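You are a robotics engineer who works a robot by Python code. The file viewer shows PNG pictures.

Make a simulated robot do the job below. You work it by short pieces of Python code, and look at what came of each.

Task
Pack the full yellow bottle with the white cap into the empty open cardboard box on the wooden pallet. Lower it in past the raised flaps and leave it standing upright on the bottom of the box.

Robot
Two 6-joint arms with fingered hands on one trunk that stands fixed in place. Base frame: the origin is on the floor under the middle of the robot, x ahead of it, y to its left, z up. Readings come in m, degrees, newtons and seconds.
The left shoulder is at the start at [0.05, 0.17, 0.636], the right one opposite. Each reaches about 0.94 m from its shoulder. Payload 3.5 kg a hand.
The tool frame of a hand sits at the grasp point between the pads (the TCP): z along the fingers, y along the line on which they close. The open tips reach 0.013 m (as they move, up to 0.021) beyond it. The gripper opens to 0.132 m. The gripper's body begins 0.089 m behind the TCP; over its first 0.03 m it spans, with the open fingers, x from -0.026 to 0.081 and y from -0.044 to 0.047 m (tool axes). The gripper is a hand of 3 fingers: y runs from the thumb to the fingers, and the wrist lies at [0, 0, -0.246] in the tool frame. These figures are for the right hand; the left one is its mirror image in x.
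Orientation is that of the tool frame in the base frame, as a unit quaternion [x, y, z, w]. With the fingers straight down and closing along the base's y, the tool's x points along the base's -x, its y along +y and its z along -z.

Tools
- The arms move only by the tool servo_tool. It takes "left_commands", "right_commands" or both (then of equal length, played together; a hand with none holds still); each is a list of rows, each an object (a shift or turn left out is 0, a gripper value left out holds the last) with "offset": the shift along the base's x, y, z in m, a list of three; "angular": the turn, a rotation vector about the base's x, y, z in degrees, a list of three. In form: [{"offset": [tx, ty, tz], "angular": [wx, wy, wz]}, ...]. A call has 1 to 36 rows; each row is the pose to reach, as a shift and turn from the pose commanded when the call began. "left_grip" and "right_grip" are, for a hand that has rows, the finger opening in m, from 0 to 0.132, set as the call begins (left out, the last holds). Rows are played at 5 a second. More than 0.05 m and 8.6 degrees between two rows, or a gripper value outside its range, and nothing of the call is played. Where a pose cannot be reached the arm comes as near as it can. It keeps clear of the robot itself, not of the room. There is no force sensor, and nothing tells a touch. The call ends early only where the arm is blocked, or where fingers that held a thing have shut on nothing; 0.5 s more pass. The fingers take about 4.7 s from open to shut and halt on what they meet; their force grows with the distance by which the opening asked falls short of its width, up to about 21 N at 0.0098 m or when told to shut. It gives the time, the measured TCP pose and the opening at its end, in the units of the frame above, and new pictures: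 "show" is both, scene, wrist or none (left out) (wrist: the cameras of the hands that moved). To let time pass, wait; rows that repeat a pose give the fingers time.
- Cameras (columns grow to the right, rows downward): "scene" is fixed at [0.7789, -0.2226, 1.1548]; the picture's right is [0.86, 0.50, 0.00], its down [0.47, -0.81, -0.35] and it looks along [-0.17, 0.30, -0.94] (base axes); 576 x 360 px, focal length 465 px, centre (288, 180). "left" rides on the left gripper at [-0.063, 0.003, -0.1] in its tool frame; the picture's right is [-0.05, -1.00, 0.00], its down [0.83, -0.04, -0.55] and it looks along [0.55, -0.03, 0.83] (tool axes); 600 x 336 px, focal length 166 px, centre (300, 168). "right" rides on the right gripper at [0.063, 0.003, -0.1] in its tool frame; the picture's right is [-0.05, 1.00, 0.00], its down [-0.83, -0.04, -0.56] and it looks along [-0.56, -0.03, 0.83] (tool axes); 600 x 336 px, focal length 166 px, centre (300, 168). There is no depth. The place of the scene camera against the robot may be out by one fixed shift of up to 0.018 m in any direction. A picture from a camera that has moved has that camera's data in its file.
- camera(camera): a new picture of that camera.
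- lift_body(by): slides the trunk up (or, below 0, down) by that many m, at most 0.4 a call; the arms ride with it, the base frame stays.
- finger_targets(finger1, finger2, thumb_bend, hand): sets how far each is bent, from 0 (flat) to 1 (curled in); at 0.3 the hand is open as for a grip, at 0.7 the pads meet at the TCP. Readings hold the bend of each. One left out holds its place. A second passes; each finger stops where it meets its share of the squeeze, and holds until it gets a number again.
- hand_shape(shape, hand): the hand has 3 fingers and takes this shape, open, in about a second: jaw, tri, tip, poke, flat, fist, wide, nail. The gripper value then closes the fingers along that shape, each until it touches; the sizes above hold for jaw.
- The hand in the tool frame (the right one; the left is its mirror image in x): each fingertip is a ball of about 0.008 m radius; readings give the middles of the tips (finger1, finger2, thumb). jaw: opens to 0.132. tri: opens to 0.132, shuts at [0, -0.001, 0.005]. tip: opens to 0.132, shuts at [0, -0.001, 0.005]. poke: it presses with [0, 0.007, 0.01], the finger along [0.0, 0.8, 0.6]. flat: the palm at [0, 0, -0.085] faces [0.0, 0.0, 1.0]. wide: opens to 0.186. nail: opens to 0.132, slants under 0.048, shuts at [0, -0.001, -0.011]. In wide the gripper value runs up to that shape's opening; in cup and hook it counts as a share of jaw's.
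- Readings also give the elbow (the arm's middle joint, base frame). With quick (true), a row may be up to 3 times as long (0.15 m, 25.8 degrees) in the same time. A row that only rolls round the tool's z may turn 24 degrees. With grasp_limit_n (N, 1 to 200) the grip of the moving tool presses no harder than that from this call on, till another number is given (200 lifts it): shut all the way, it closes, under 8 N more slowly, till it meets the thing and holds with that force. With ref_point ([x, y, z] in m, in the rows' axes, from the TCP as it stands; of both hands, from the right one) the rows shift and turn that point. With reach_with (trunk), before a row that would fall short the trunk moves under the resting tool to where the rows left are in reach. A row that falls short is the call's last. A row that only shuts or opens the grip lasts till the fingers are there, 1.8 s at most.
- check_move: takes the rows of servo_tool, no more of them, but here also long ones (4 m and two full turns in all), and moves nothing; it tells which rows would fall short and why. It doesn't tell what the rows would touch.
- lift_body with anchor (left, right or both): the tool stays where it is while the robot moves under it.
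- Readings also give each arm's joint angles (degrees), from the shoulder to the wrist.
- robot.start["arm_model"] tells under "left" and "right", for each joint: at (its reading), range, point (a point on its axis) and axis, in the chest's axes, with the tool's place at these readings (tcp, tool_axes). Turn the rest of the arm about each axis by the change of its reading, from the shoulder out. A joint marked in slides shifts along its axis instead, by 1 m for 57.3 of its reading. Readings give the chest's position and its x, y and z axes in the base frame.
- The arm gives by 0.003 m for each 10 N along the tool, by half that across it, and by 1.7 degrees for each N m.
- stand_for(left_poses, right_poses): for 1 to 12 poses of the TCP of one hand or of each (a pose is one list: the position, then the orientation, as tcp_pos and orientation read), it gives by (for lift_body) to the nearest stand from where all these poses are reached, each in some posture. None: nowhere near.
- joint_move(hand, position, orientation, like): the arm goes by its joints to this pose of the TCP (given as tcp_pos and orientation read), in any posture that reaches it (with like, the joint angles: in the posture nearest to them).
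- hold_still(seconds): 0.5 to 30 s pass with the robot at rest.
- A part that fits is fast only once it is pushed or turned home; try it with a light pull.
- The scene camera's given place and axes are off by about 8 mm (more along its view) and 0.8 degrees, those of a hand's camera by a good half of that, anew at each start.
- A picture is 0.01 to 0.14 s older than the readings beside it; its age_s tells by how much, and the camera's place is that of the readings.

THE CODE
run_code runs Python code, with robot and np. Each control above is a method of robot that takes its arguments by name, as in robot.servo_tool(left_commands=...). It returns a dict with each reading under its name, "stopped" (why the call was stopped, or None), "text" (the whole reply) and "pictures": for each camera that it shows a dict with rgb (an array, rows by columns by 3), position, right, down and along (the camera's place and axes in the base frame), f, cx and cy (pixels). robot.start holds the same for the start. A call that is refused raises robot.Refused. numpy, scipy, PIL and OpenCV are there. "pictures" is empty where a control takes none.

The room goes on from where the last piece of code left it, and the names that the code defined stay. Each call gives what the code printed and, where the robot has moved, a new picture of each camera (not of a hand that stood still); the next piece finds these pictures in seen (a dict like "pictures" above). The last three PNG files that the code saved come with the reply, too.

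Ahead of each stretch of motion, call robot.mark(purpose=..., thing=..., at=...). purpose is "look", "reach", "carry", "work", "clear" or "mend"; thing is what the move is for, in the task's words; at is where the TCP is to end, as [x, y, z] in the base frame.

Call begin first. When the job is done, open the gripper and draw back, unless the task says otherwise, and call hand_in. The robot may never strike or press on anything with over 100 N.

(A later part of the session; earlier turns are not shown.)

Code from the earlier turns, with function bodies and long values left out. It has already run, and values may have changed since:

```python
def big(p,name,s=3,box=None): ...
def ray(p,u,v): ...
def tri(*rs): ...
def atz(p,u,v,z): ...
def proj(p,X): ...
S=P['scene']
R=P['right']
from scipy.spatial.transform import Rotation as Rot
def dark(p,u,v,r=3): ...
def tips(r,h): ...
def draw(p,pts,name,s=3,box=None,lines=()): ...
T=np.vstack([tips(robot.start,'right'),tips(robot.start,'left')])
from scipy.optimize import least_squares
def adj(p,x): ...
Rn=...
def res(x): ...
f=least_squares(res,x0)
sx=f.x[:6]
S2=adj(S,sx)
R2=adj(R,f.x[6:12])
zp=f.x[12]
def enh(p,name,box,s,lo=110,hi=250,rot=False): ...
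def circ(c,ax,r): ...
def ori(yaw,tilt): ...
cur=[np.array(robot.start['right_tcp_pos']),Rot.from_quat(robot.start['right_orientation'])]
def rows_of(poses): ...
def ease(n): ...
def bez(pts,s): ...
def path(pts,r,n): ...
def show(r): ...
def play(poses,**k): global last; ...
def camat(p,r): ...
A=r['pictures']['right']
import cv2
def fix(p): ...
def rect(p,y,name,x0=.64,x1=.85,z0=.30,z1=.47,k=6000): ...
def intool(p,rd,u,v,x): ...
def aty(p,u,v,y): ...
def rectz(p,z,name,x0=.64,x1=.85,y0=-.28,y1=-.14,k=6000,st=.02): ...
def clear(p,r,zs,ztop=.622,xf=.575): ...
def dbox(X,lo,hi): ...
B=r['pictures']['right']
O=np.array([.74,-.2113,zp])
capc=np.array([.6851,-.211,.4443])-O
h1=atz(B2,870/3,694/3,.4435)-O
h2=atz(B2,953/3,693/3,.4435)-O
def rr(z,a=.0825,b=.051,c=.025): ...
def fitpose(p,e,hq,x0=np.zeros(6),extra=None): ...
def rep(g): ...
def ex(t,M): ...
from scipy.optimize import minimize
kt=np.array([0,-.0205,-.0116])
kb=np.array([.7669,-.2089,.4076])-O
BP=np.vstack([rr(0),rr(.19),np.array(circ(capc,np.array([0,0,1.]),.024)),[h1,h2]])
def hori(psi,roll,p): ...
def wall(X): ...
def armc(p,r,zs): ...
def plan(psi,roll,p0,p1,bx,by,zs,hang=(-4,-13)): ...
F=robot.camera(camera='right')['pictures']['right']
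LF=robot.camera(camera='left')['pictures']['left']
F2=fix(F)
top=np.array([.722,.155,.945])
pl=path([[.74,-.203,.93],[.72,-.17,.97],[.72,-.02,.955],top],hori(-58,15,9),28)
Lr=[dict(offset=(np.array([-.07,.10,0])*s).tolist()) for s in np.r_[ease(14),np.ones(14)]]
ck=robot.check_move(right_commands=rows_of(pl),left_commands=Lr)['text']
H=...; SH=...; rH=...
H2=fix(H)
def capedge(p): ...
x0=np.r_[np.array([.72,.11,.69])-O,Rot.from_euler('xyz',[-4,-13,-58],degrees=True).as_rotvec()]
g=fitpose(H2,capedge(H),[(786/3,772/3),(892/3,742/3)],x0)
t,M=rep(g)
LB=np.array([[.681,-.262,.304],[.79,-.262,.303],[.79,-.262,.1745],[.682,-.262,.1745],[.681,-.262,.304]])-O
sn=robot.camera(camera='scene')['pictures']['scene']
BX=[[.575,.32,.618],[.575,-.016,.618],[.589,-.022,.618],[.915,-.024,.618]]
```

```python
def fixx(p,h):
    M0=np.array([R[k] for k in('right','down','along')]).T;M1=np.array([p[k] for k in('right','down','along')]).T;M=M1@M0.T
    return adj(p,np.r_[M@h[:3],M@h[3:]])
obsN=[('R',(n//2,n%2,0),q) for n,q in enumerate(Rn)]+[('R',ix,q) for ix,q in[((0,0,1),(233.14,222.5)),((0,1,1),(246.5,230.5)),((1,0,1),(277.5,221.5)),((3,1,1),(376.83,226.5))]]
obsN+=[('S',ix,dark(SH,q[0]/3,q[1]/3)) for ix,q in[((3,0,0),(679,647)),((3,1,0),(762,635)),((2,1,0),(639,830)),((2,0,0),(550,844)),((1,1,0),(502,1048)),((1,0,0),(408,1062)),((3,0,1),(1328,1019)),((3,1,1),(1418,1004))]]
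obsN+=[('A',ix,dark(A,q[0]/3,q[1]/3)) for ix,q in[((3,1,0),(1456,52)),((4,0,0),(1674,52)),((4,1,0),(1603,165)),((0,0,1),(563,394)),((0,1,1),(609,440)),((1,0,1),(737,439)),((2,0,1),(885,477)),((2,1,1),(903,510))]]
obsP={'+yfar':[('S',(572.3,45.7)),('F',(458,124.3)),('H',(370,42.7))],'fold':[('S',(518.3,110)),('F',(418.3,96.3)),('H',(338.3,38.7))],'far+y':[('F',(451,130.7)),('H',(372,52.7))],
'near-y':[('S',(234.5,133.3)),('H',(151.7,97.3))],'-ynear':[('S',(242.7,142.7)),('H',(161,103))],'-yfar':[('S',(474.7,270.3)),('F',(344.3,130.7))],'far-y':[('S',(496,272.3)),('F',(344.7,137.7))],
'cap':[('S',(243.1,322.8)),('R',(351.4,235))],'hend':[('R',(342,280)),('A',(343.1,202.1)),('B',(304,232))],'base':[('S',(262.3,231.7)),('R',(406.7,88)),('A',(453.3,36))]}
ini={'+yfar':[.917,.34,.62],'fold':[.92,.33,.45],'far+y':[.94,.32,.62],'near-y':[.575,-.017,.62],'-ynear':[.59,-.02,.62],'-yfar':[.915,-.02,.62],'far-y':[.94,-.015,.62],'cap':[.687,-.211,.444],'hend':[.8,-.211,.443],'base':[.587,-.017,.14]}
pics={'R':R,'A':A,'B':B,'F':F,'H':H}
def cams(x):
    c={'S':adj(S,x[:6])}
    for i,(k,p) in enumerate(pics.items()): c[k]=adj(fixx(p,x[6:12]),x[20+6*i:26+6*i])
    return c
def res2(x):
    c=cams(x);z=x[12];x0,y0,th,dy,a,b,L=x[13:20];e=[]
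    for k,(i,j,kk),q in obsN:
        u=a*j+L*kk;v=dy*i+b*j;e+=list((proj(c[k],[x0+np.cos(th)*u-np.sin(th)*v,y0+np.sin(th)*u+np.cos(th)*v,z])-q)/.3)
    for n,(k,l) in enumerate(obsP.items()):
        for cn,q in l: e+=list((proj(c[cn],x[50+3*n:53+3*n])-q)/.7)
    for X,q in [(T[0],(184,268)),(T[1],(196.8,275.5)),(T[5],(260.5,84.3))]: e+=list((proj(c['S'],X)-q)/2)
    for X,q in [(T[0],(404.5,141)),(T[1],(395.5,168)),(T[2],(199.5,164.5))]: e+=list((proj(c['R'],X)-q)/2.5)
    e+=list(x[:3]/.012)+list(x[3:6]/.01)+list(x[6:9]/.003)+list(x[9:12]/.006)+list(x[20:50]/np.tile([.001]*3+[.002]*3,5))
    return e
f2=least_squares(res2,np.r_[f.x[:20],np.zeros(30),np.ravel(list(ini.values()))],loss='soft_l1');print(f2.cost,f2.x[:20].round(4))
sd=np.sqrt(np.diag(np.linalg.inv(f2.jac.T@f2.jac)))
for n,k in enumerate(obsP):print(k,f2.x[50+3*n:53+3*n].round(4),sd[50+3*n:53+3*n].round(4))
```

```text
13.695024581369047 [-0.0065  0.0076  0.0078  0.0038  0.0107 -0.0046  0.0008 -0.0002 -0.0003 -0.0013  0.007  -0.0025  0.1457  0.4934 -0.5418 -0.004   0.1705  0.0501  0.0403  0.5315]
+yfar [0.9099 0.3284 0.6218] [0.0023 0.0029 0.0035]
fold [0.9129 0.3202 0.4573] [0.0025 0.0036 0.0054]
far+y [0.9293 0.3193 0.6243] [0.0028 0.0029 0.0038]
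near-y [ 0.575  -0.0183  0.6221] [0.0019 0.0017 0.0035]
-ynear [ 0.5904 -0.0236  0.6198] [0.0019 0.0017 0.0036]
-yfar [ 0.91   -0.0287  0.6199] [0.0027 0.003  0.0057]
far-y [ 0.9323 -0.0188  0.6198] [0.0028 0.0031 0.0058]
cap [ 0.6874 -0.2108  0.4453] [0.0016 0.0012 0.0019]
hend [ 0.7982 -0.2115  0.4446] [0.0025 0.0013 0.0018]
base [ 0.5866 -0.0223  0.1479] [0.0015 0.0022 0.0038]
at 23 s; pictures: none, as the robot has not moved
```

```python
kt=np.array([0,-.0224,-.0115]);kb=np.array([.7677,-.2116,.4057])-O
BASE=rr(.0062,.075,.044,.02);BP=np.vstack([BASE,rr(.02),rr(.2,.0835,.052),np.array(circ(capc,np.array([0,0,1.]),.024)),[h1,h2]])
def wall(X): return min(X[:,0].min()-.592,X[:,1].min()+.015,.908-X[:,0].max(),.316-X[:,1].max())
def plan2(p1,roll1,bx,by,zs,hang=(-3.2,-11.7),yaw=-56,ss=(0,.25,.5,.75,1),fl=.006):
    Mu=Rot.from_euler('z',yaw,degrees=True);Mh=Rot.from_euler('xyz',[hang[0],hang[1],yaw],degrees=True)
    c=BASE[Mh.apply(BASE)[:,2].argmin()];piv=np.array([bx,by,zp+fl])+Mu.apply(c);out=[]
    for s in ss:
        M=Rot.from_euler('xyz',[hang[0]*(1-s),hang[1]*(1-s),yaw],degrees=True);t=piv-M.apply(c)
        o=hori(-58,15+(roll1-15)*s,9+(p1-9)*s);tcp=t+M.apply(kb)-o.apply(kt);out.append((tcp,np.array(armc(tcp,o,zs)+(wall(t+M.apply(BP)),)),o))
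    return out
for roll1 in(15,13):
  for p1 in(-3,0,3):
    def cons(v):
        o=plan2(p1,roll1,*v[:3]);return np.concatenate([np.r_[.693-q[1][0],q[1][1:]-v[3]] for q in o])
    m=minimize(lambda v:-v[3],[.697,.088,.84,0],constraints=dict(type='ineq',fun=cons),method='SLSQP');print(roll1,p1,m.x.round(4))
for q in plan2(-1,14,.698,.088,.84):print(q[0].round(4),q[1].round(3))
```

```text
15 -3 [0.6977 0.0827 0.8314 0.0108]
15 0 [0.7003 0.0838 0.8374 0.012 ]
15 3 [0.6979 0.0832 0.8585 0.0113]
13 -3 [0.6954 0.0807 0.8134 0.0088]
13 0 [0.6966 0.0819 0.8252 0.01  ]
13 3 [0.6982 0.0829 0.833  0.0111]
[0.7146 0.1331 0.4234] [0.684 0.012 0.024 0.02  0.011]
[0.7191 0.1197 0.4201] [0.685 0.014 0.035 0.027 0.015]
[0.7236 0.1065 0.4161] [0.688 0.015 0.046 0.034 0.018]
[0.7279 0.0934 0.4114] [0.692 0.015 0.045 0.037 0.018]
[0.7321 0.0805 0.4059] [0.698 0.014 0.024 0.023 0.016]
at 23 s; pictures: none, as the robot has not moved
```

```python
tg=np.array([.718,.136,.438])
robot.mark(purpose="carry",thing="yellow bottle with the white cap",at=tg.tolist())
r=robot.lift_body(by=-.185);show(r)
cur[0]=cur[0]+[0,0,r['chest position'][2]-rH['chest position'][2]]
pl=path([[.73,.15,.60],[.726,.142,.50],tg],cur[1],18)
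ck=robot.check_move(right_commands=rows_of(pl))['text'];print(ck)
if r['stopped'] is None and 'every row is in reach' in ck and abs(r['right_opening']-.0088)<.002:
    r=play(pl,show='both');rJ=r;J=r['pictures']['right'];SJ=r['pictures']['scene']
    big(J,'r.png',3);big(SJ,'s.png',3)
```

```text
stopped None
time 25.8
right_tcp_pos [0.7214, 0.1552, 0.7621]
right_orientation [0.425, 0.891, 0.075, 0.142]
right_opening 0.0088
right_bend [0.74, 0.74, 0.5]
right_fingertips [[0.0123, 0.008, -0.0106], [-0.0115, 0.0081, -0.0112], [0.0, -0.0224, -0.0115]]
right_joint angles [-28.5, 103.0, 0.0, 15.6, -8.1, -86.3, -11.0]
left_tcp_pos [0.4537, 0.291, 0.729]
chest position [0.0, 0.0003, 0.8411]
every row is in reach
right fingertips at the last pose, as now bent (base frame): [[0.713, 0.151, 0.449], [0.727, 0.132, 0.453], [0.698, 0.123, 0.444]]
stopped None
time 29.6
right_tcp_pos [0.7179, 0.1371, 0.4394]
right_orientation [0.425, 0.891, 0.075, 0.142]
right_opening 0.0088
right_bend [0.74, 0.74, 0.5]
right_fingertips [[0.0123, 0.008, -0.0106], [-0.0115, 0.0081, -0.0112], [0.0, -0.0224, -0.0115]]
right_joint angles [-27.3, 75.8, 0.0, 15.1, -9.0, -59.2, -8.1]
left_tcp_pos [0.4537, 0.291, 0.7285]
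chest position [0.0, 0.0003, 0.8411]
at 30 s; pictures: scene, right, left, r.png, s.png
```

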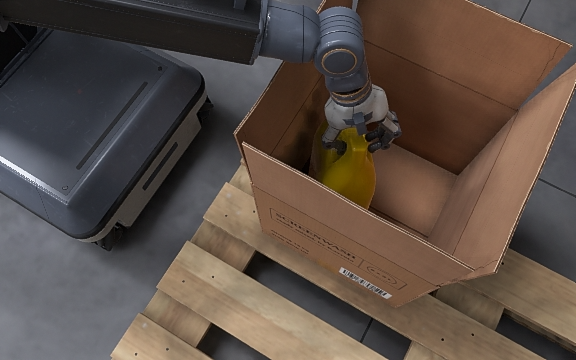

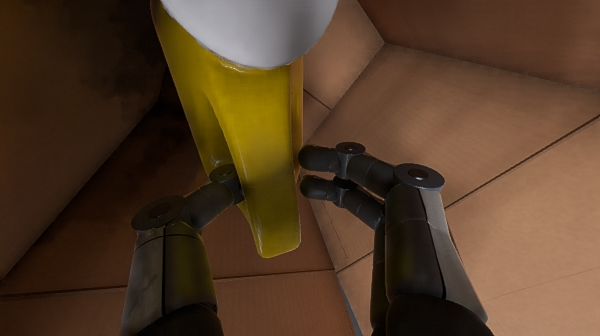

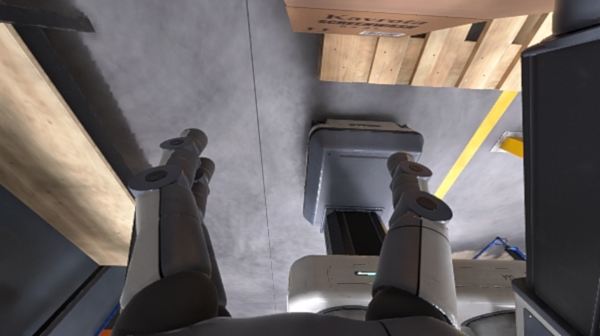

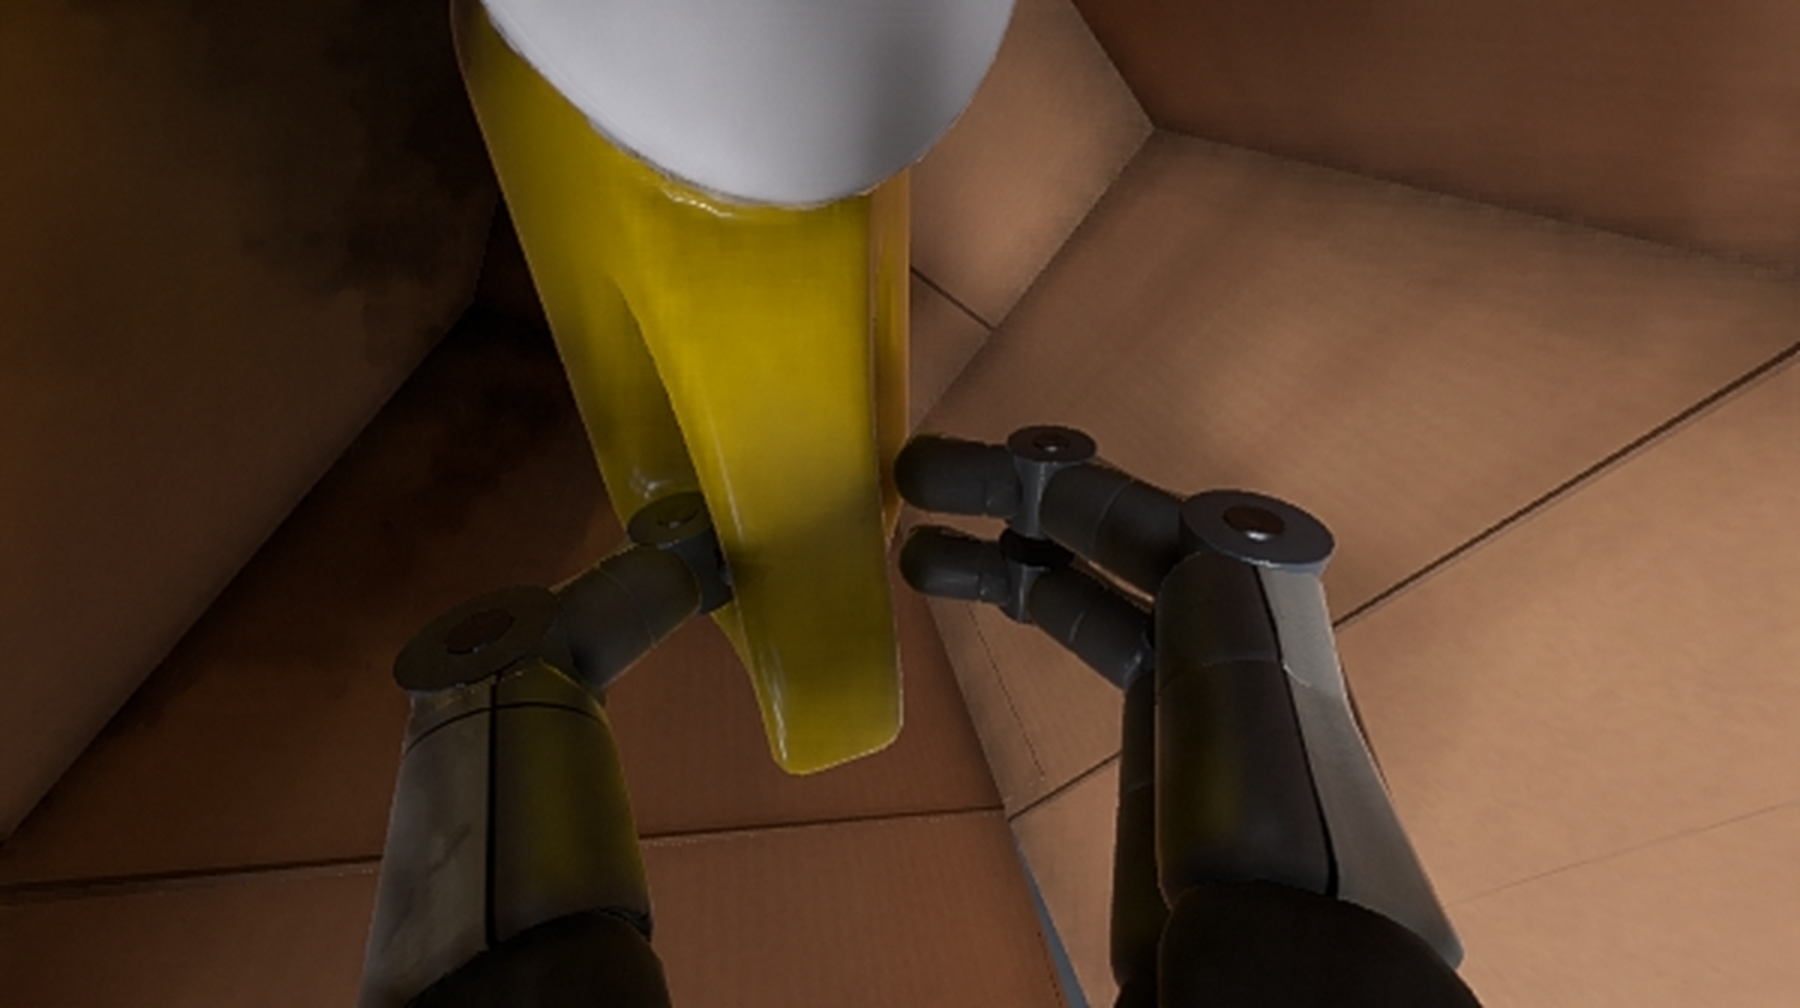

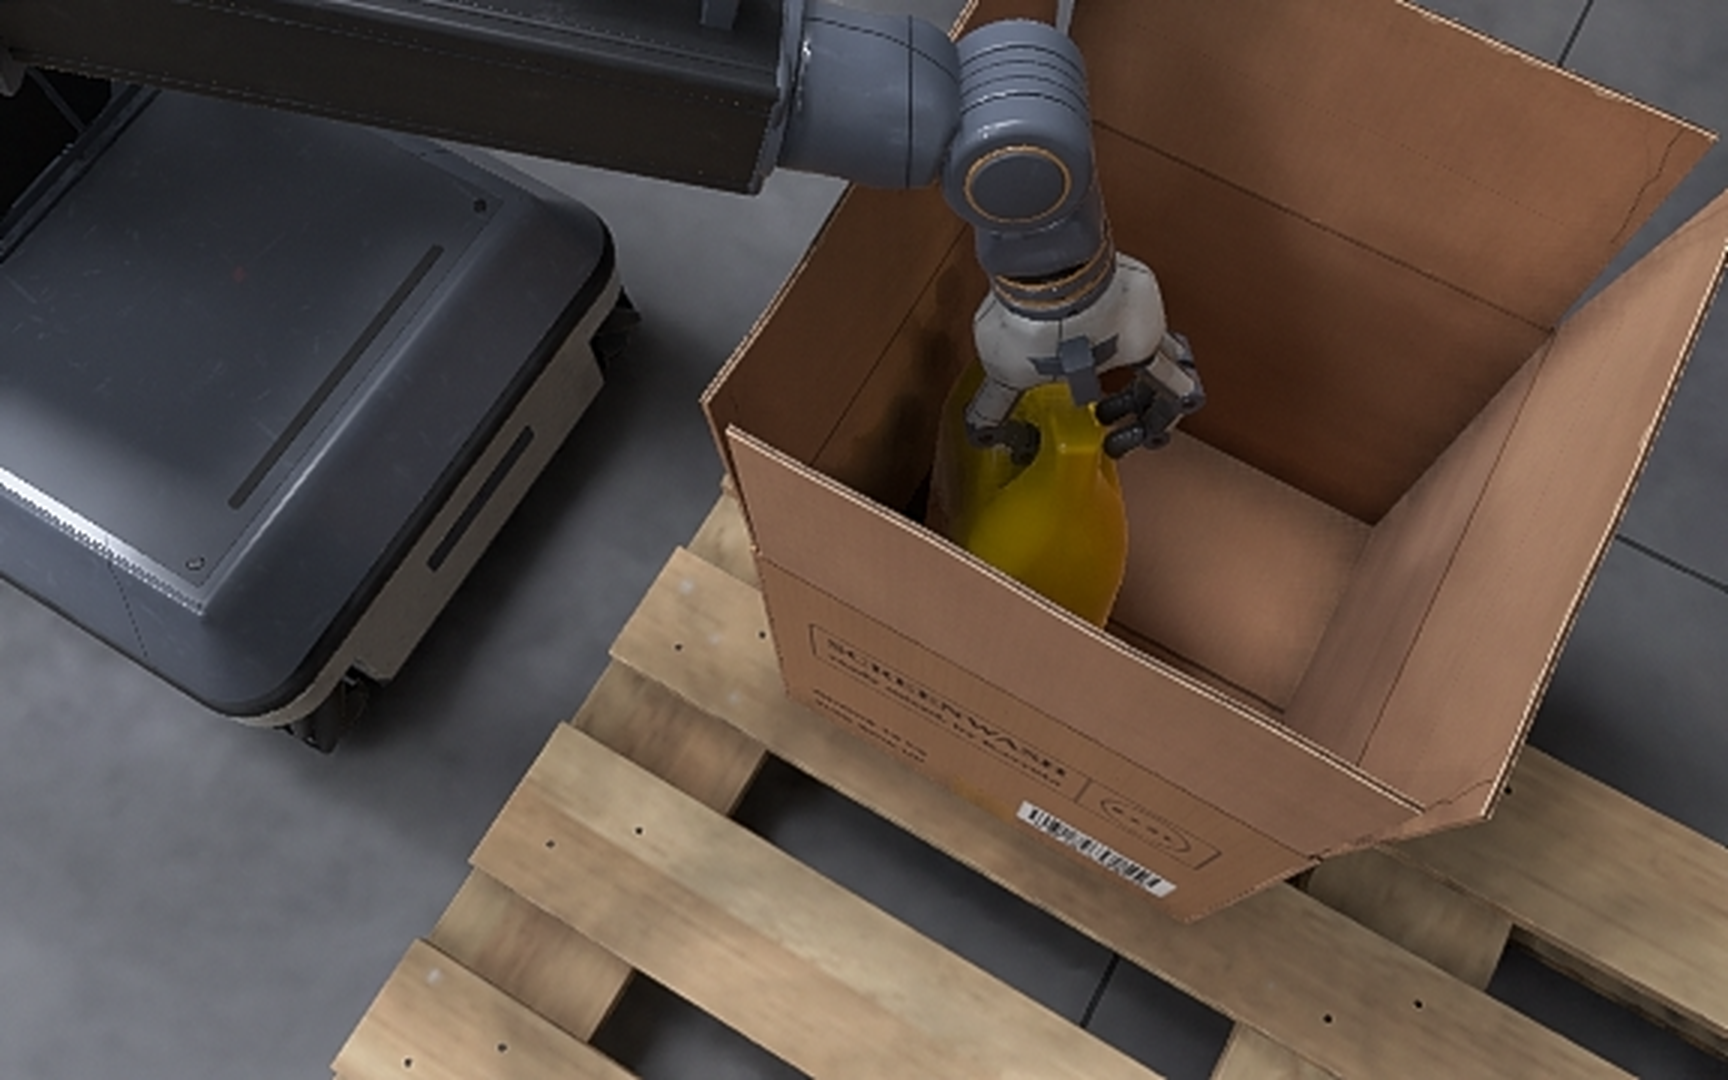

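```python
S3=adj(SJ,f2.x[:6]);J3=fixx(J,f2.x[6:12])
print('floor',tri(ray(S3,1374/3,524/3),ray(J3,1154/3,126/3)),tri(ray(S3,1283/3,712/3),ray(J3,993/3,328/3)))
print('near corner',atz(J3,474/3,305/3,.151),'fold',tri(ray(S3,1318/3,860/3),ray(J3,1005/3,812/3)))
W=np.array(rJ['right_tcp_pos'])+cur[1].apply([0,0,-.246]);sh=np.array([.05,-.17,.842]);ax=(W-sh)/np.linalg.norm(W-sh)
la=np.cross([0,0,1],ax);la/=np.linalg.norm(la);up=np.cross(ax,la)
def sq(s,h): return [W-ax*s+la*h*i+up*h*j for i,j in[(1,1),(1,-1),(-1,-1),(-1,1),(1,1)]]
draw(S3,[W],'s1.png',6,(180,0,420,170),[sq(.11,.035),sq(.2,.035),circ(W-ax*.05,ax,.04),BX])
J2=fix(J);g=fitpose(J2,capedge(J),[(788/3,772/3),(893/3,742/3)],np.r_[np.array([.70,.09,.18])-O,x0[3:]]);t,M=rep(g)
print(wall(t+M.apply(BP)),(t+M.apply(BASE))[:,2].min())
for q in plan2(0,14.5,.699,.088,.842):print(q[0].round(4),q[1].round(3))
```

```text
floor (array([0.9118, 0.3201, 0.1491]), [0.0014, 0.0014]) (array([0.9117, 0.1494, 0.1475]), [0.0005, 0.0005])
near corner [ 0.5875 -0.0213  0.151 ] fold (array([ 0.9132, -0.0238,  0.4588]), [0.002, 0.002])
cost 0.0 base [0.6092 0.2204 0.2161] rpy [  4.   19.4 -40.8] cap [0.6332 0.172  0.5223]
lowest [0.6443 0.1472 0.1875] min [0.525 0.143 0.187] max [0.691 0.3   0.246]
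-0.06296569714803235 0.19596454062601118
[0.7156 0.1331 0.4234] [0.685 0.012 0.025 0.021 0.012]
[0.7202 0.1197 0.4202] [0.686 0.014 0.035 0.028 0.016]
[0.7247 0.1064 0.4163] [0.688 0.014 0.045 0.034 0.019]
[0.729  0.0933 0.4116] [0.692 0.014 0.046 0.038 0.018]
[0.7332 0.0804 0.4061] [0.696 0.013 0.026 0.023 0.016]
at 30 s; pictures: s1.png
```

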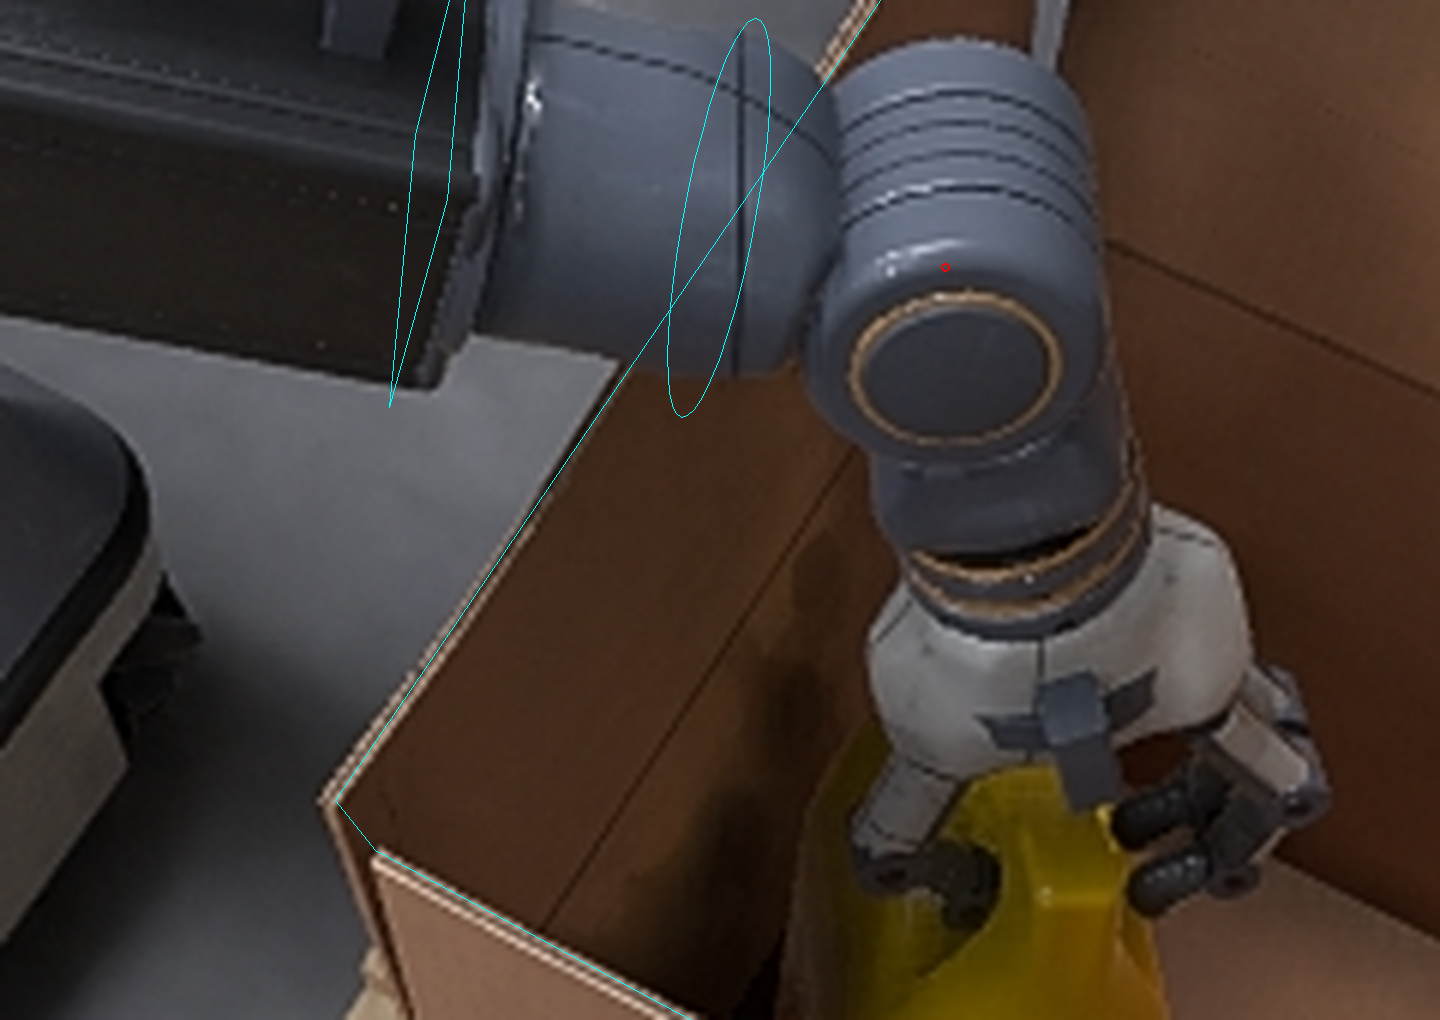

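```python
ss=ease(12)*.96
arc=plan2(1,14.5,.700,.090,.842,ss=np.r_[0,ss])
dz=np.array([0,0,-.0025])
p0=arc[0][0]+dz
pl=[(cur[0]+(p0-cur[0])*s,cur[1]) for s in(.25,.6,.85)]+[(q[0]+dz,q[2]) for q in arc[1:]]
print(pl[-1][0],armc(*pl[-1],.842))
ck=robot.check_move(right_commands=rows_of(pl))['text'];print(ck)
if 'every row is in reach' in ck:
    robot.mark(purpose="carry",thing="yellow bottle with the white cap",at=pl[-1][0].round(4).tolist())
    r=play(pl,show='both');rK=r;K=r['pictures']['right'];SK=r['pictures']['scene']
    big(K,'r.png',3);big(SK,'s.png',5,(200,0,480,240))
```

```text
[0.73370172 0.08431354 0.40454704] (np.float64(0.6964346782809814), np.float64(0.010611806881384557), np.float64(0.03387198002571187), np.float64(0.028150883581621974))
every row is in reach
right fingertips at the last pose, as now bent (base frame): [[0.729, 0.098, 0.417], [0.744, 0.08, 0.419], [0.714, 0.07, 0.411]]
stopped None
time 32.9
right_tcp_pos [0.7332, 0.0873, 0.4045]
right_orientation [0.422, 0.897, 0.102, 0.08]
right_opening 0.0126
right_bend [0.72, 0.72, 0.56]
right_fingertips [[0.0121, 0.0135, -0.0113], [-0.0116, 0.0137, -0.0111], [-0.0005, -0.014, -0.0118]]
right_joint angles [-19.9, 73.5, 0.0, 15.7, 2.1, -58.7, -20.6]
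left_tcp_pos [0.4537, 0.2909, 0.7285]
chest position [-0.0001, 0.0001, 0.8411]
at 33 s; pictures: scene, right, r.png, s.png
```

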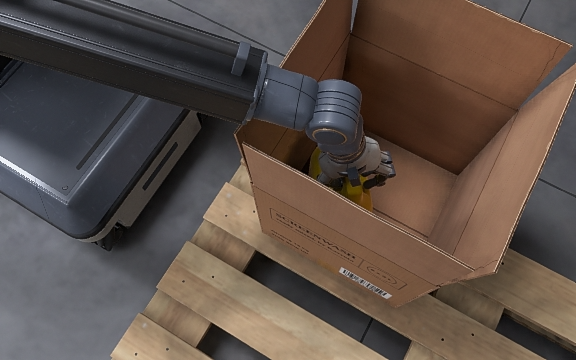

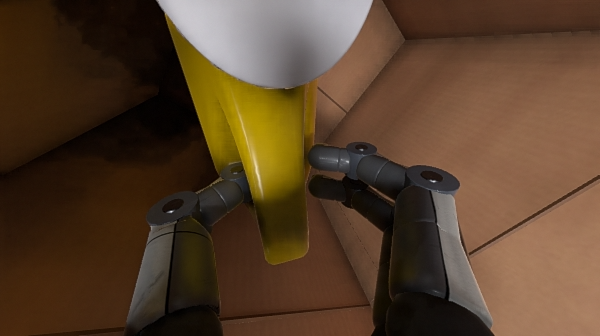

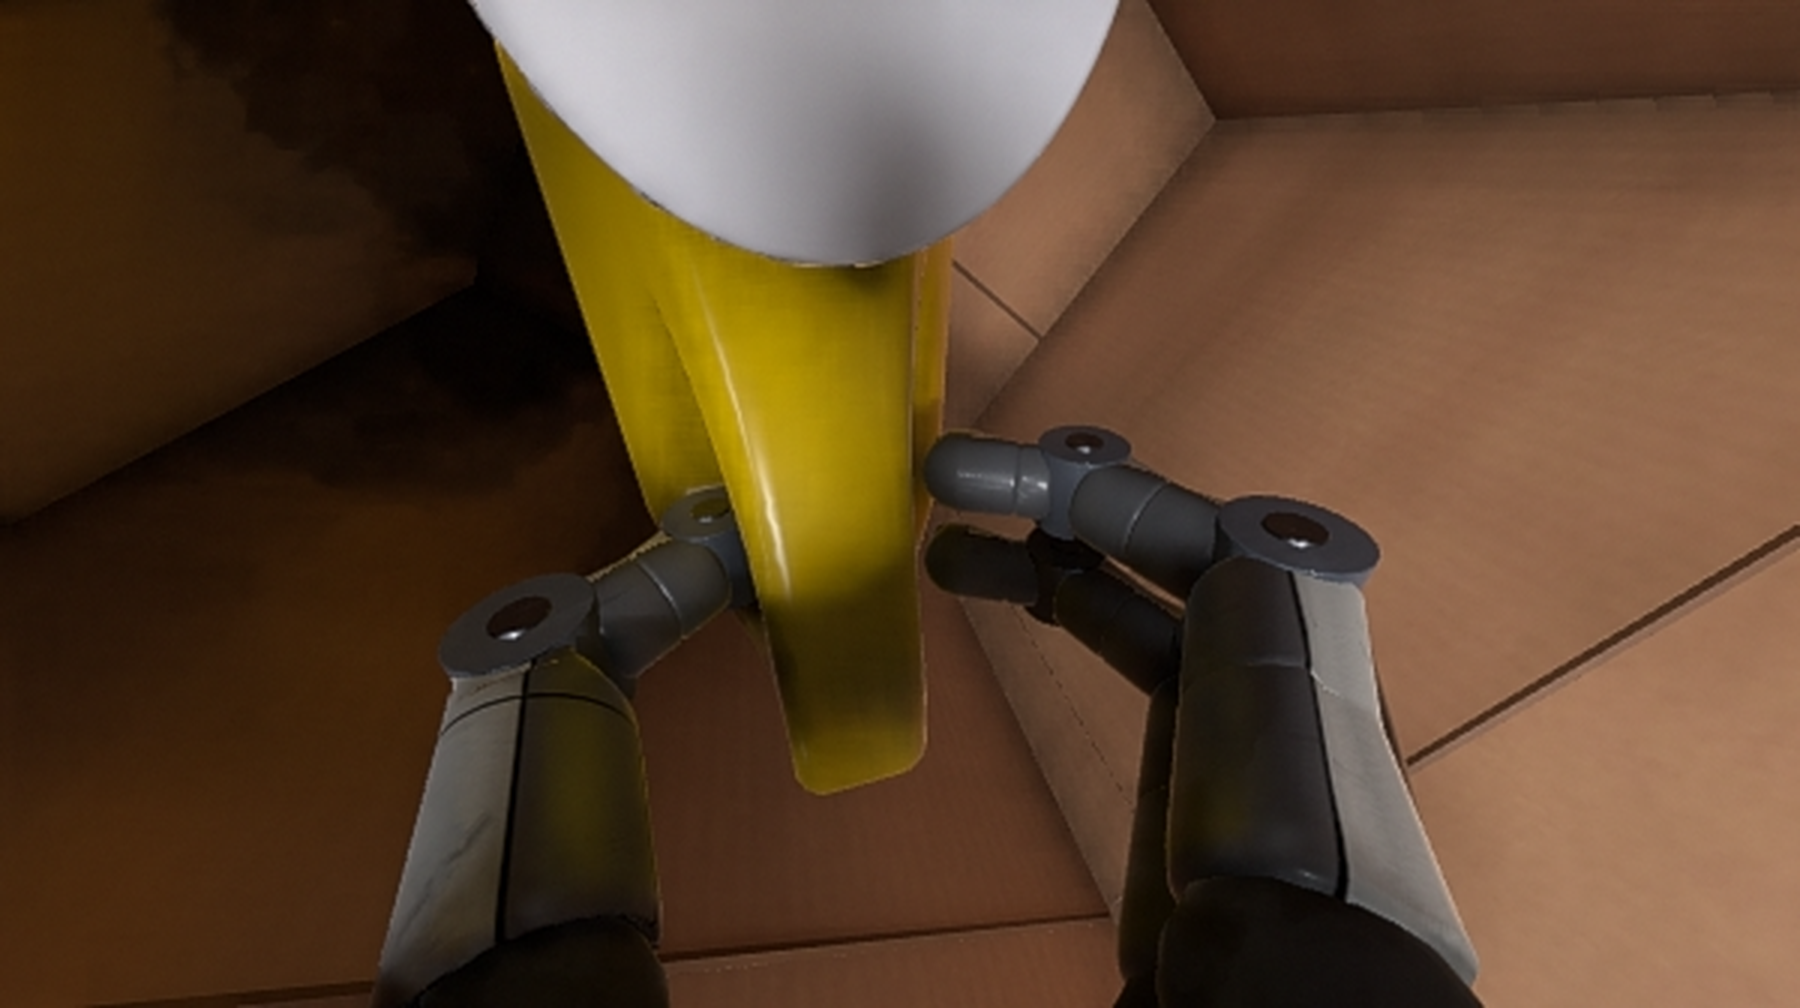

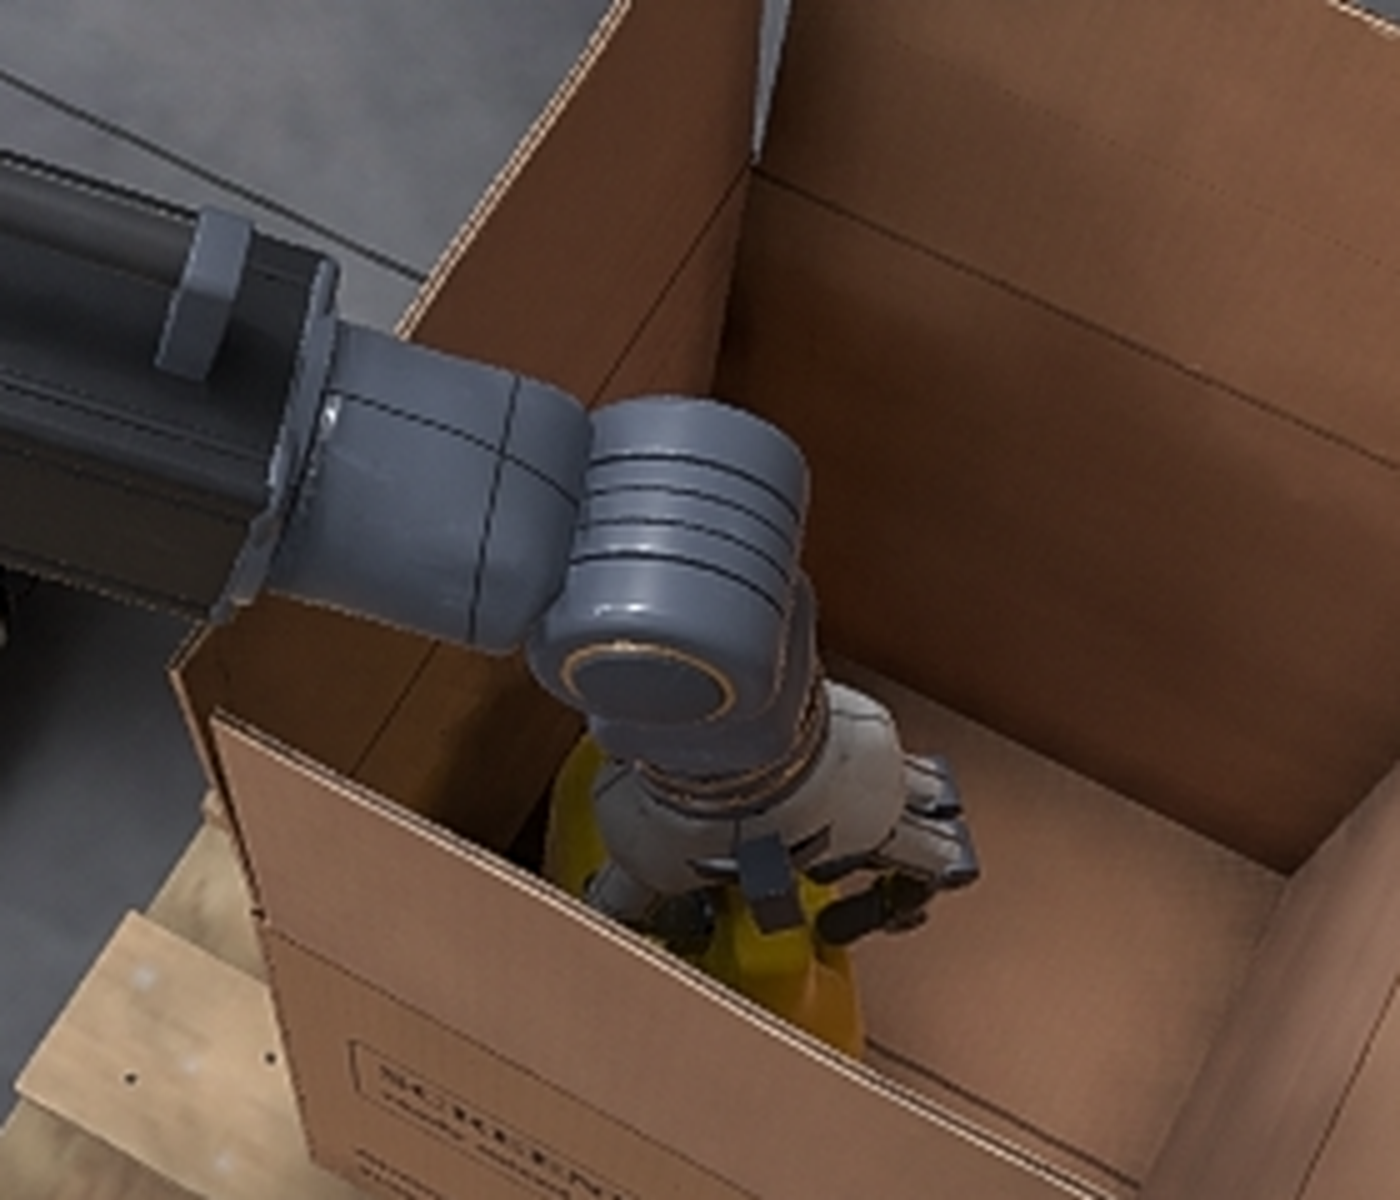

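```python
def capedge(p):
    a=np.asarray(p['rgb']).astype(float);m=((a[...,2]>=a[...,0]*.82)&(a[...,2]>55)).astype('uint8')
    m=cv2.morphologyEx(m,cv2.MORPH_OPEN,np.ones((5,5)));n,l=cv2.connectedComponents(m);m=(l==l[20,265]).astype('uint8')
    c=max(cv2.findContours(m,cv2.RETR_EXTERNAL,cv2.CHAIN_APPROX_NONE)[0],key=len)[:,0]+.5
    return c[c[:,1]>3][::6]
K=robot.camera(camera='right')['pictures']['right'];K2=fix(K);e=capedge(K);print(len(e))
g=fitpose(K2,e,[(808/3,793/3),(916/3,765/3)],np.r_[np.array([.70,.09,.145])-O,0,0,-1]);t,M=rep(g)
print('wall gap',wall(t+M.apply(BP)),'base z',(t+M.apply(BASE))[:,2].min(),(t+M.apply(BASE))[:,2].max())
print('tips in bottle frame',(M.inv().apply(tips(rK,'right')-t)+O).round(4))
draw(K2,[t+M.apply(h1),t+M.apply(h2),[.9118,.3201,.149]],'r.png',3,None,[circ(t+M.apply(capc),M.apply([0,0,1]),.023)]+[t+M.apply(rr(z)) for z in(.005,.19)])
```

```text
41
cost 1.7 base [0.6966 0.0849 0.1467] rpy [ -1.9  -0.9 -54.3] cap [0.6703 0.1396 0.4517]
lowest [0.6933 0.1711 0.144 ] min [ 0.616 -0.     0.144] max [0.775 0.173 0.149]
wall gap 0.015425886653938486 base z 0.15047392060338496 0.15533309681520951
tips in bottle frame [[ 0.7502 -0.1799  0.4107]
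 [ 0.7738 -0.1782  0.4116]
 [ 0.7647 -0.2055  0.4039]]
at 33 s; pictures: r.png
```

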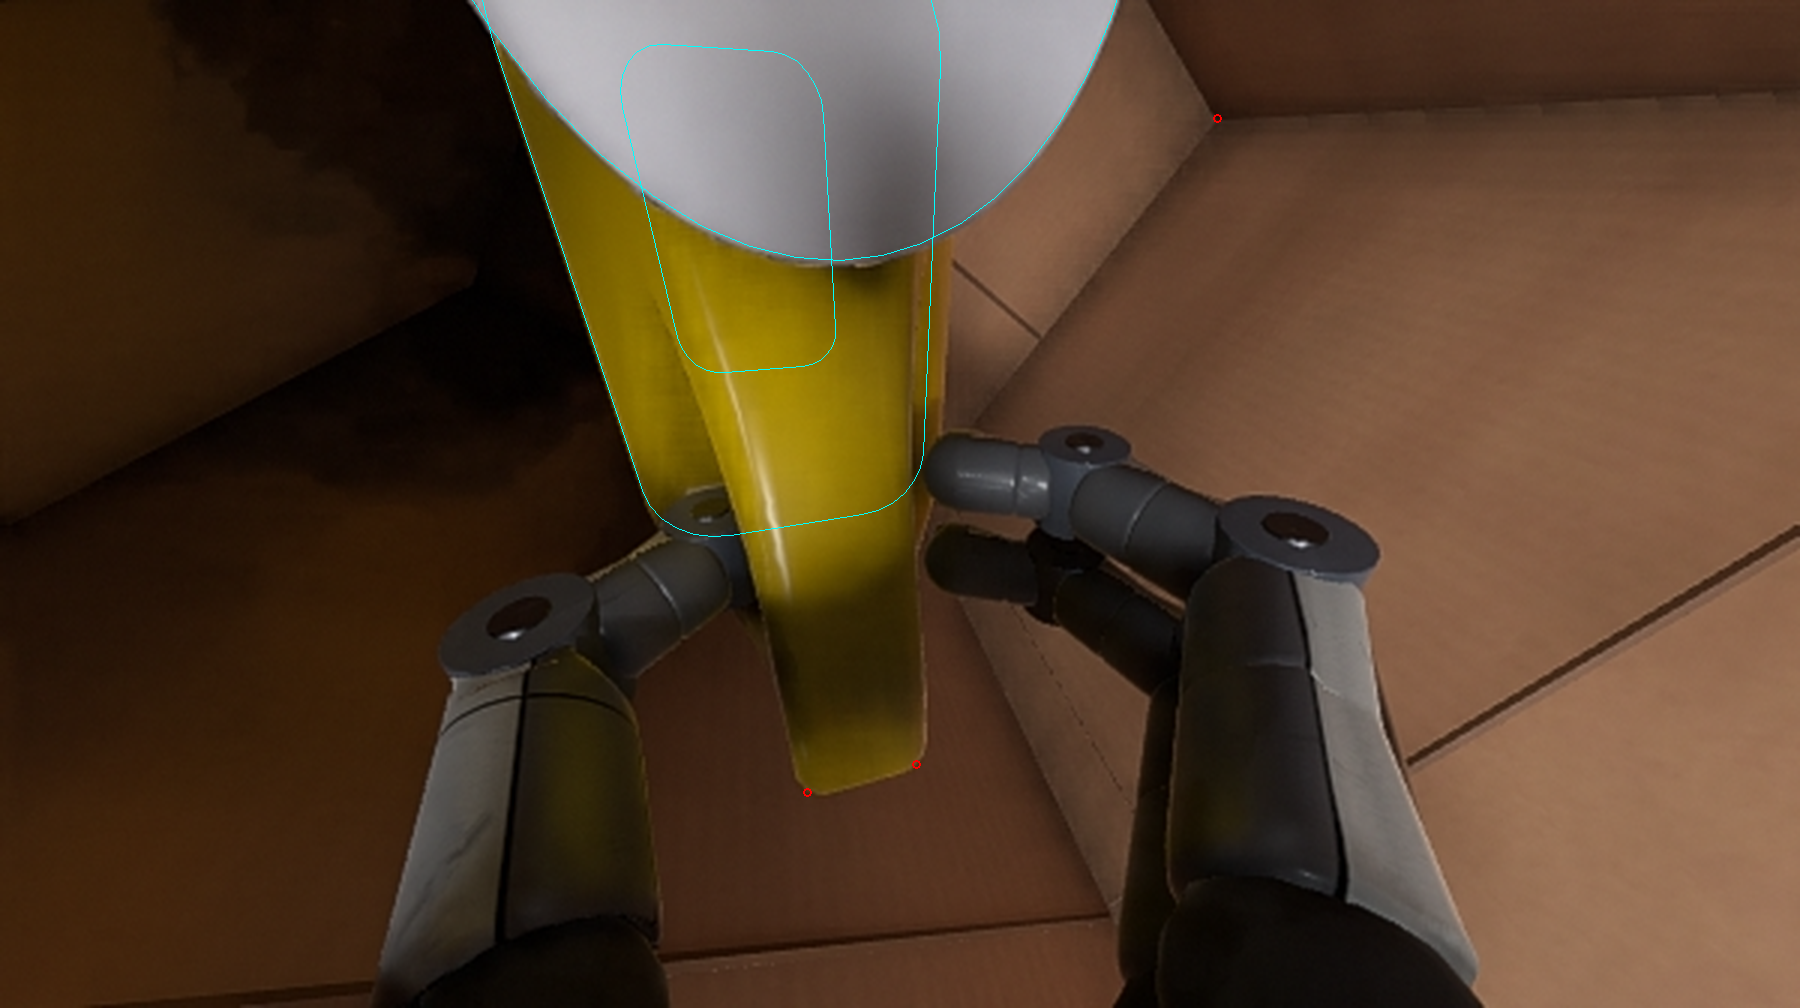

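```python
tg=np.array([.728,.088,.72])
robot.mark(purpose="clear",thing="yellow bottle with the white cap",at=tg.tolist())
r=play([(cur[0],cur[1])]*7,right_grip=.11,show='wrist')
tb=M.inv().apply(tips(r,'right')-t)+O;print(tb.round(4));big(r['pictures']['right'],'r0.png',2)
if tb[2,1]<-.239:
    r=play(path([cur[0]+[0,0,.12],tg],cur[1],13),show='both');rN=r;N=r['pictures']['right'];SN=r['pictures']['scene']
    big(N,'r.png',3);big(SN,'s.png',3)
```

```text
stopped None
time 35.6
right_tcp_pos [0.7338, 0.0862, 0.4073]
right_orientation [0.42, 0.899, 0.099, 0.078]
right_opening 0.1095
right_bend [0.37, 0.37, 0.37]
right_fingertips [[0.0126, 0.0631, 0.0048], [-0.0122, 0.0623, 0.0051], [0.0001, -0.0644, 0.0042]]
right_joint angles [-20.0, 73.7, 0.0, 15.8, 1.9, -59.3, -20.6]
left_tcp_pos [0.4535, 0.291, 0.7286]
chest position [-0.0002, 0.0002, 0.8411]
[[ 0.7476 -0.1281  0.4117]
 [ 0.7724 -0.1272  0.4122]
 [ 0.7696 -0.2496  0.3775]]
stopped None
time 38.6
right_tcp_pos [0.728, 0.0881, 0.7213]
right_orientation [0.422, 0.898, 0.101, 0.08]
right_opening 0.1094
right_bend [0.37, 0.37, 0.37]
right_fingertips [[0.0126, 0.0631, 0.0048], [-0.0122, 0.0623, 0.0051], [0.0001, -0.0644, 0.0042]]
right_joint angles [-20.4, 100.2, 0.0, 14.5, 1.6, -85.5, -19.2]
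left_tcp_pos [0.4536, 0.291, 0.7286]
chest position [-0.0001, 0.0002, 0.8411]
at 39 s; pictures: scene, right, r0.png, r.png, s.png
```

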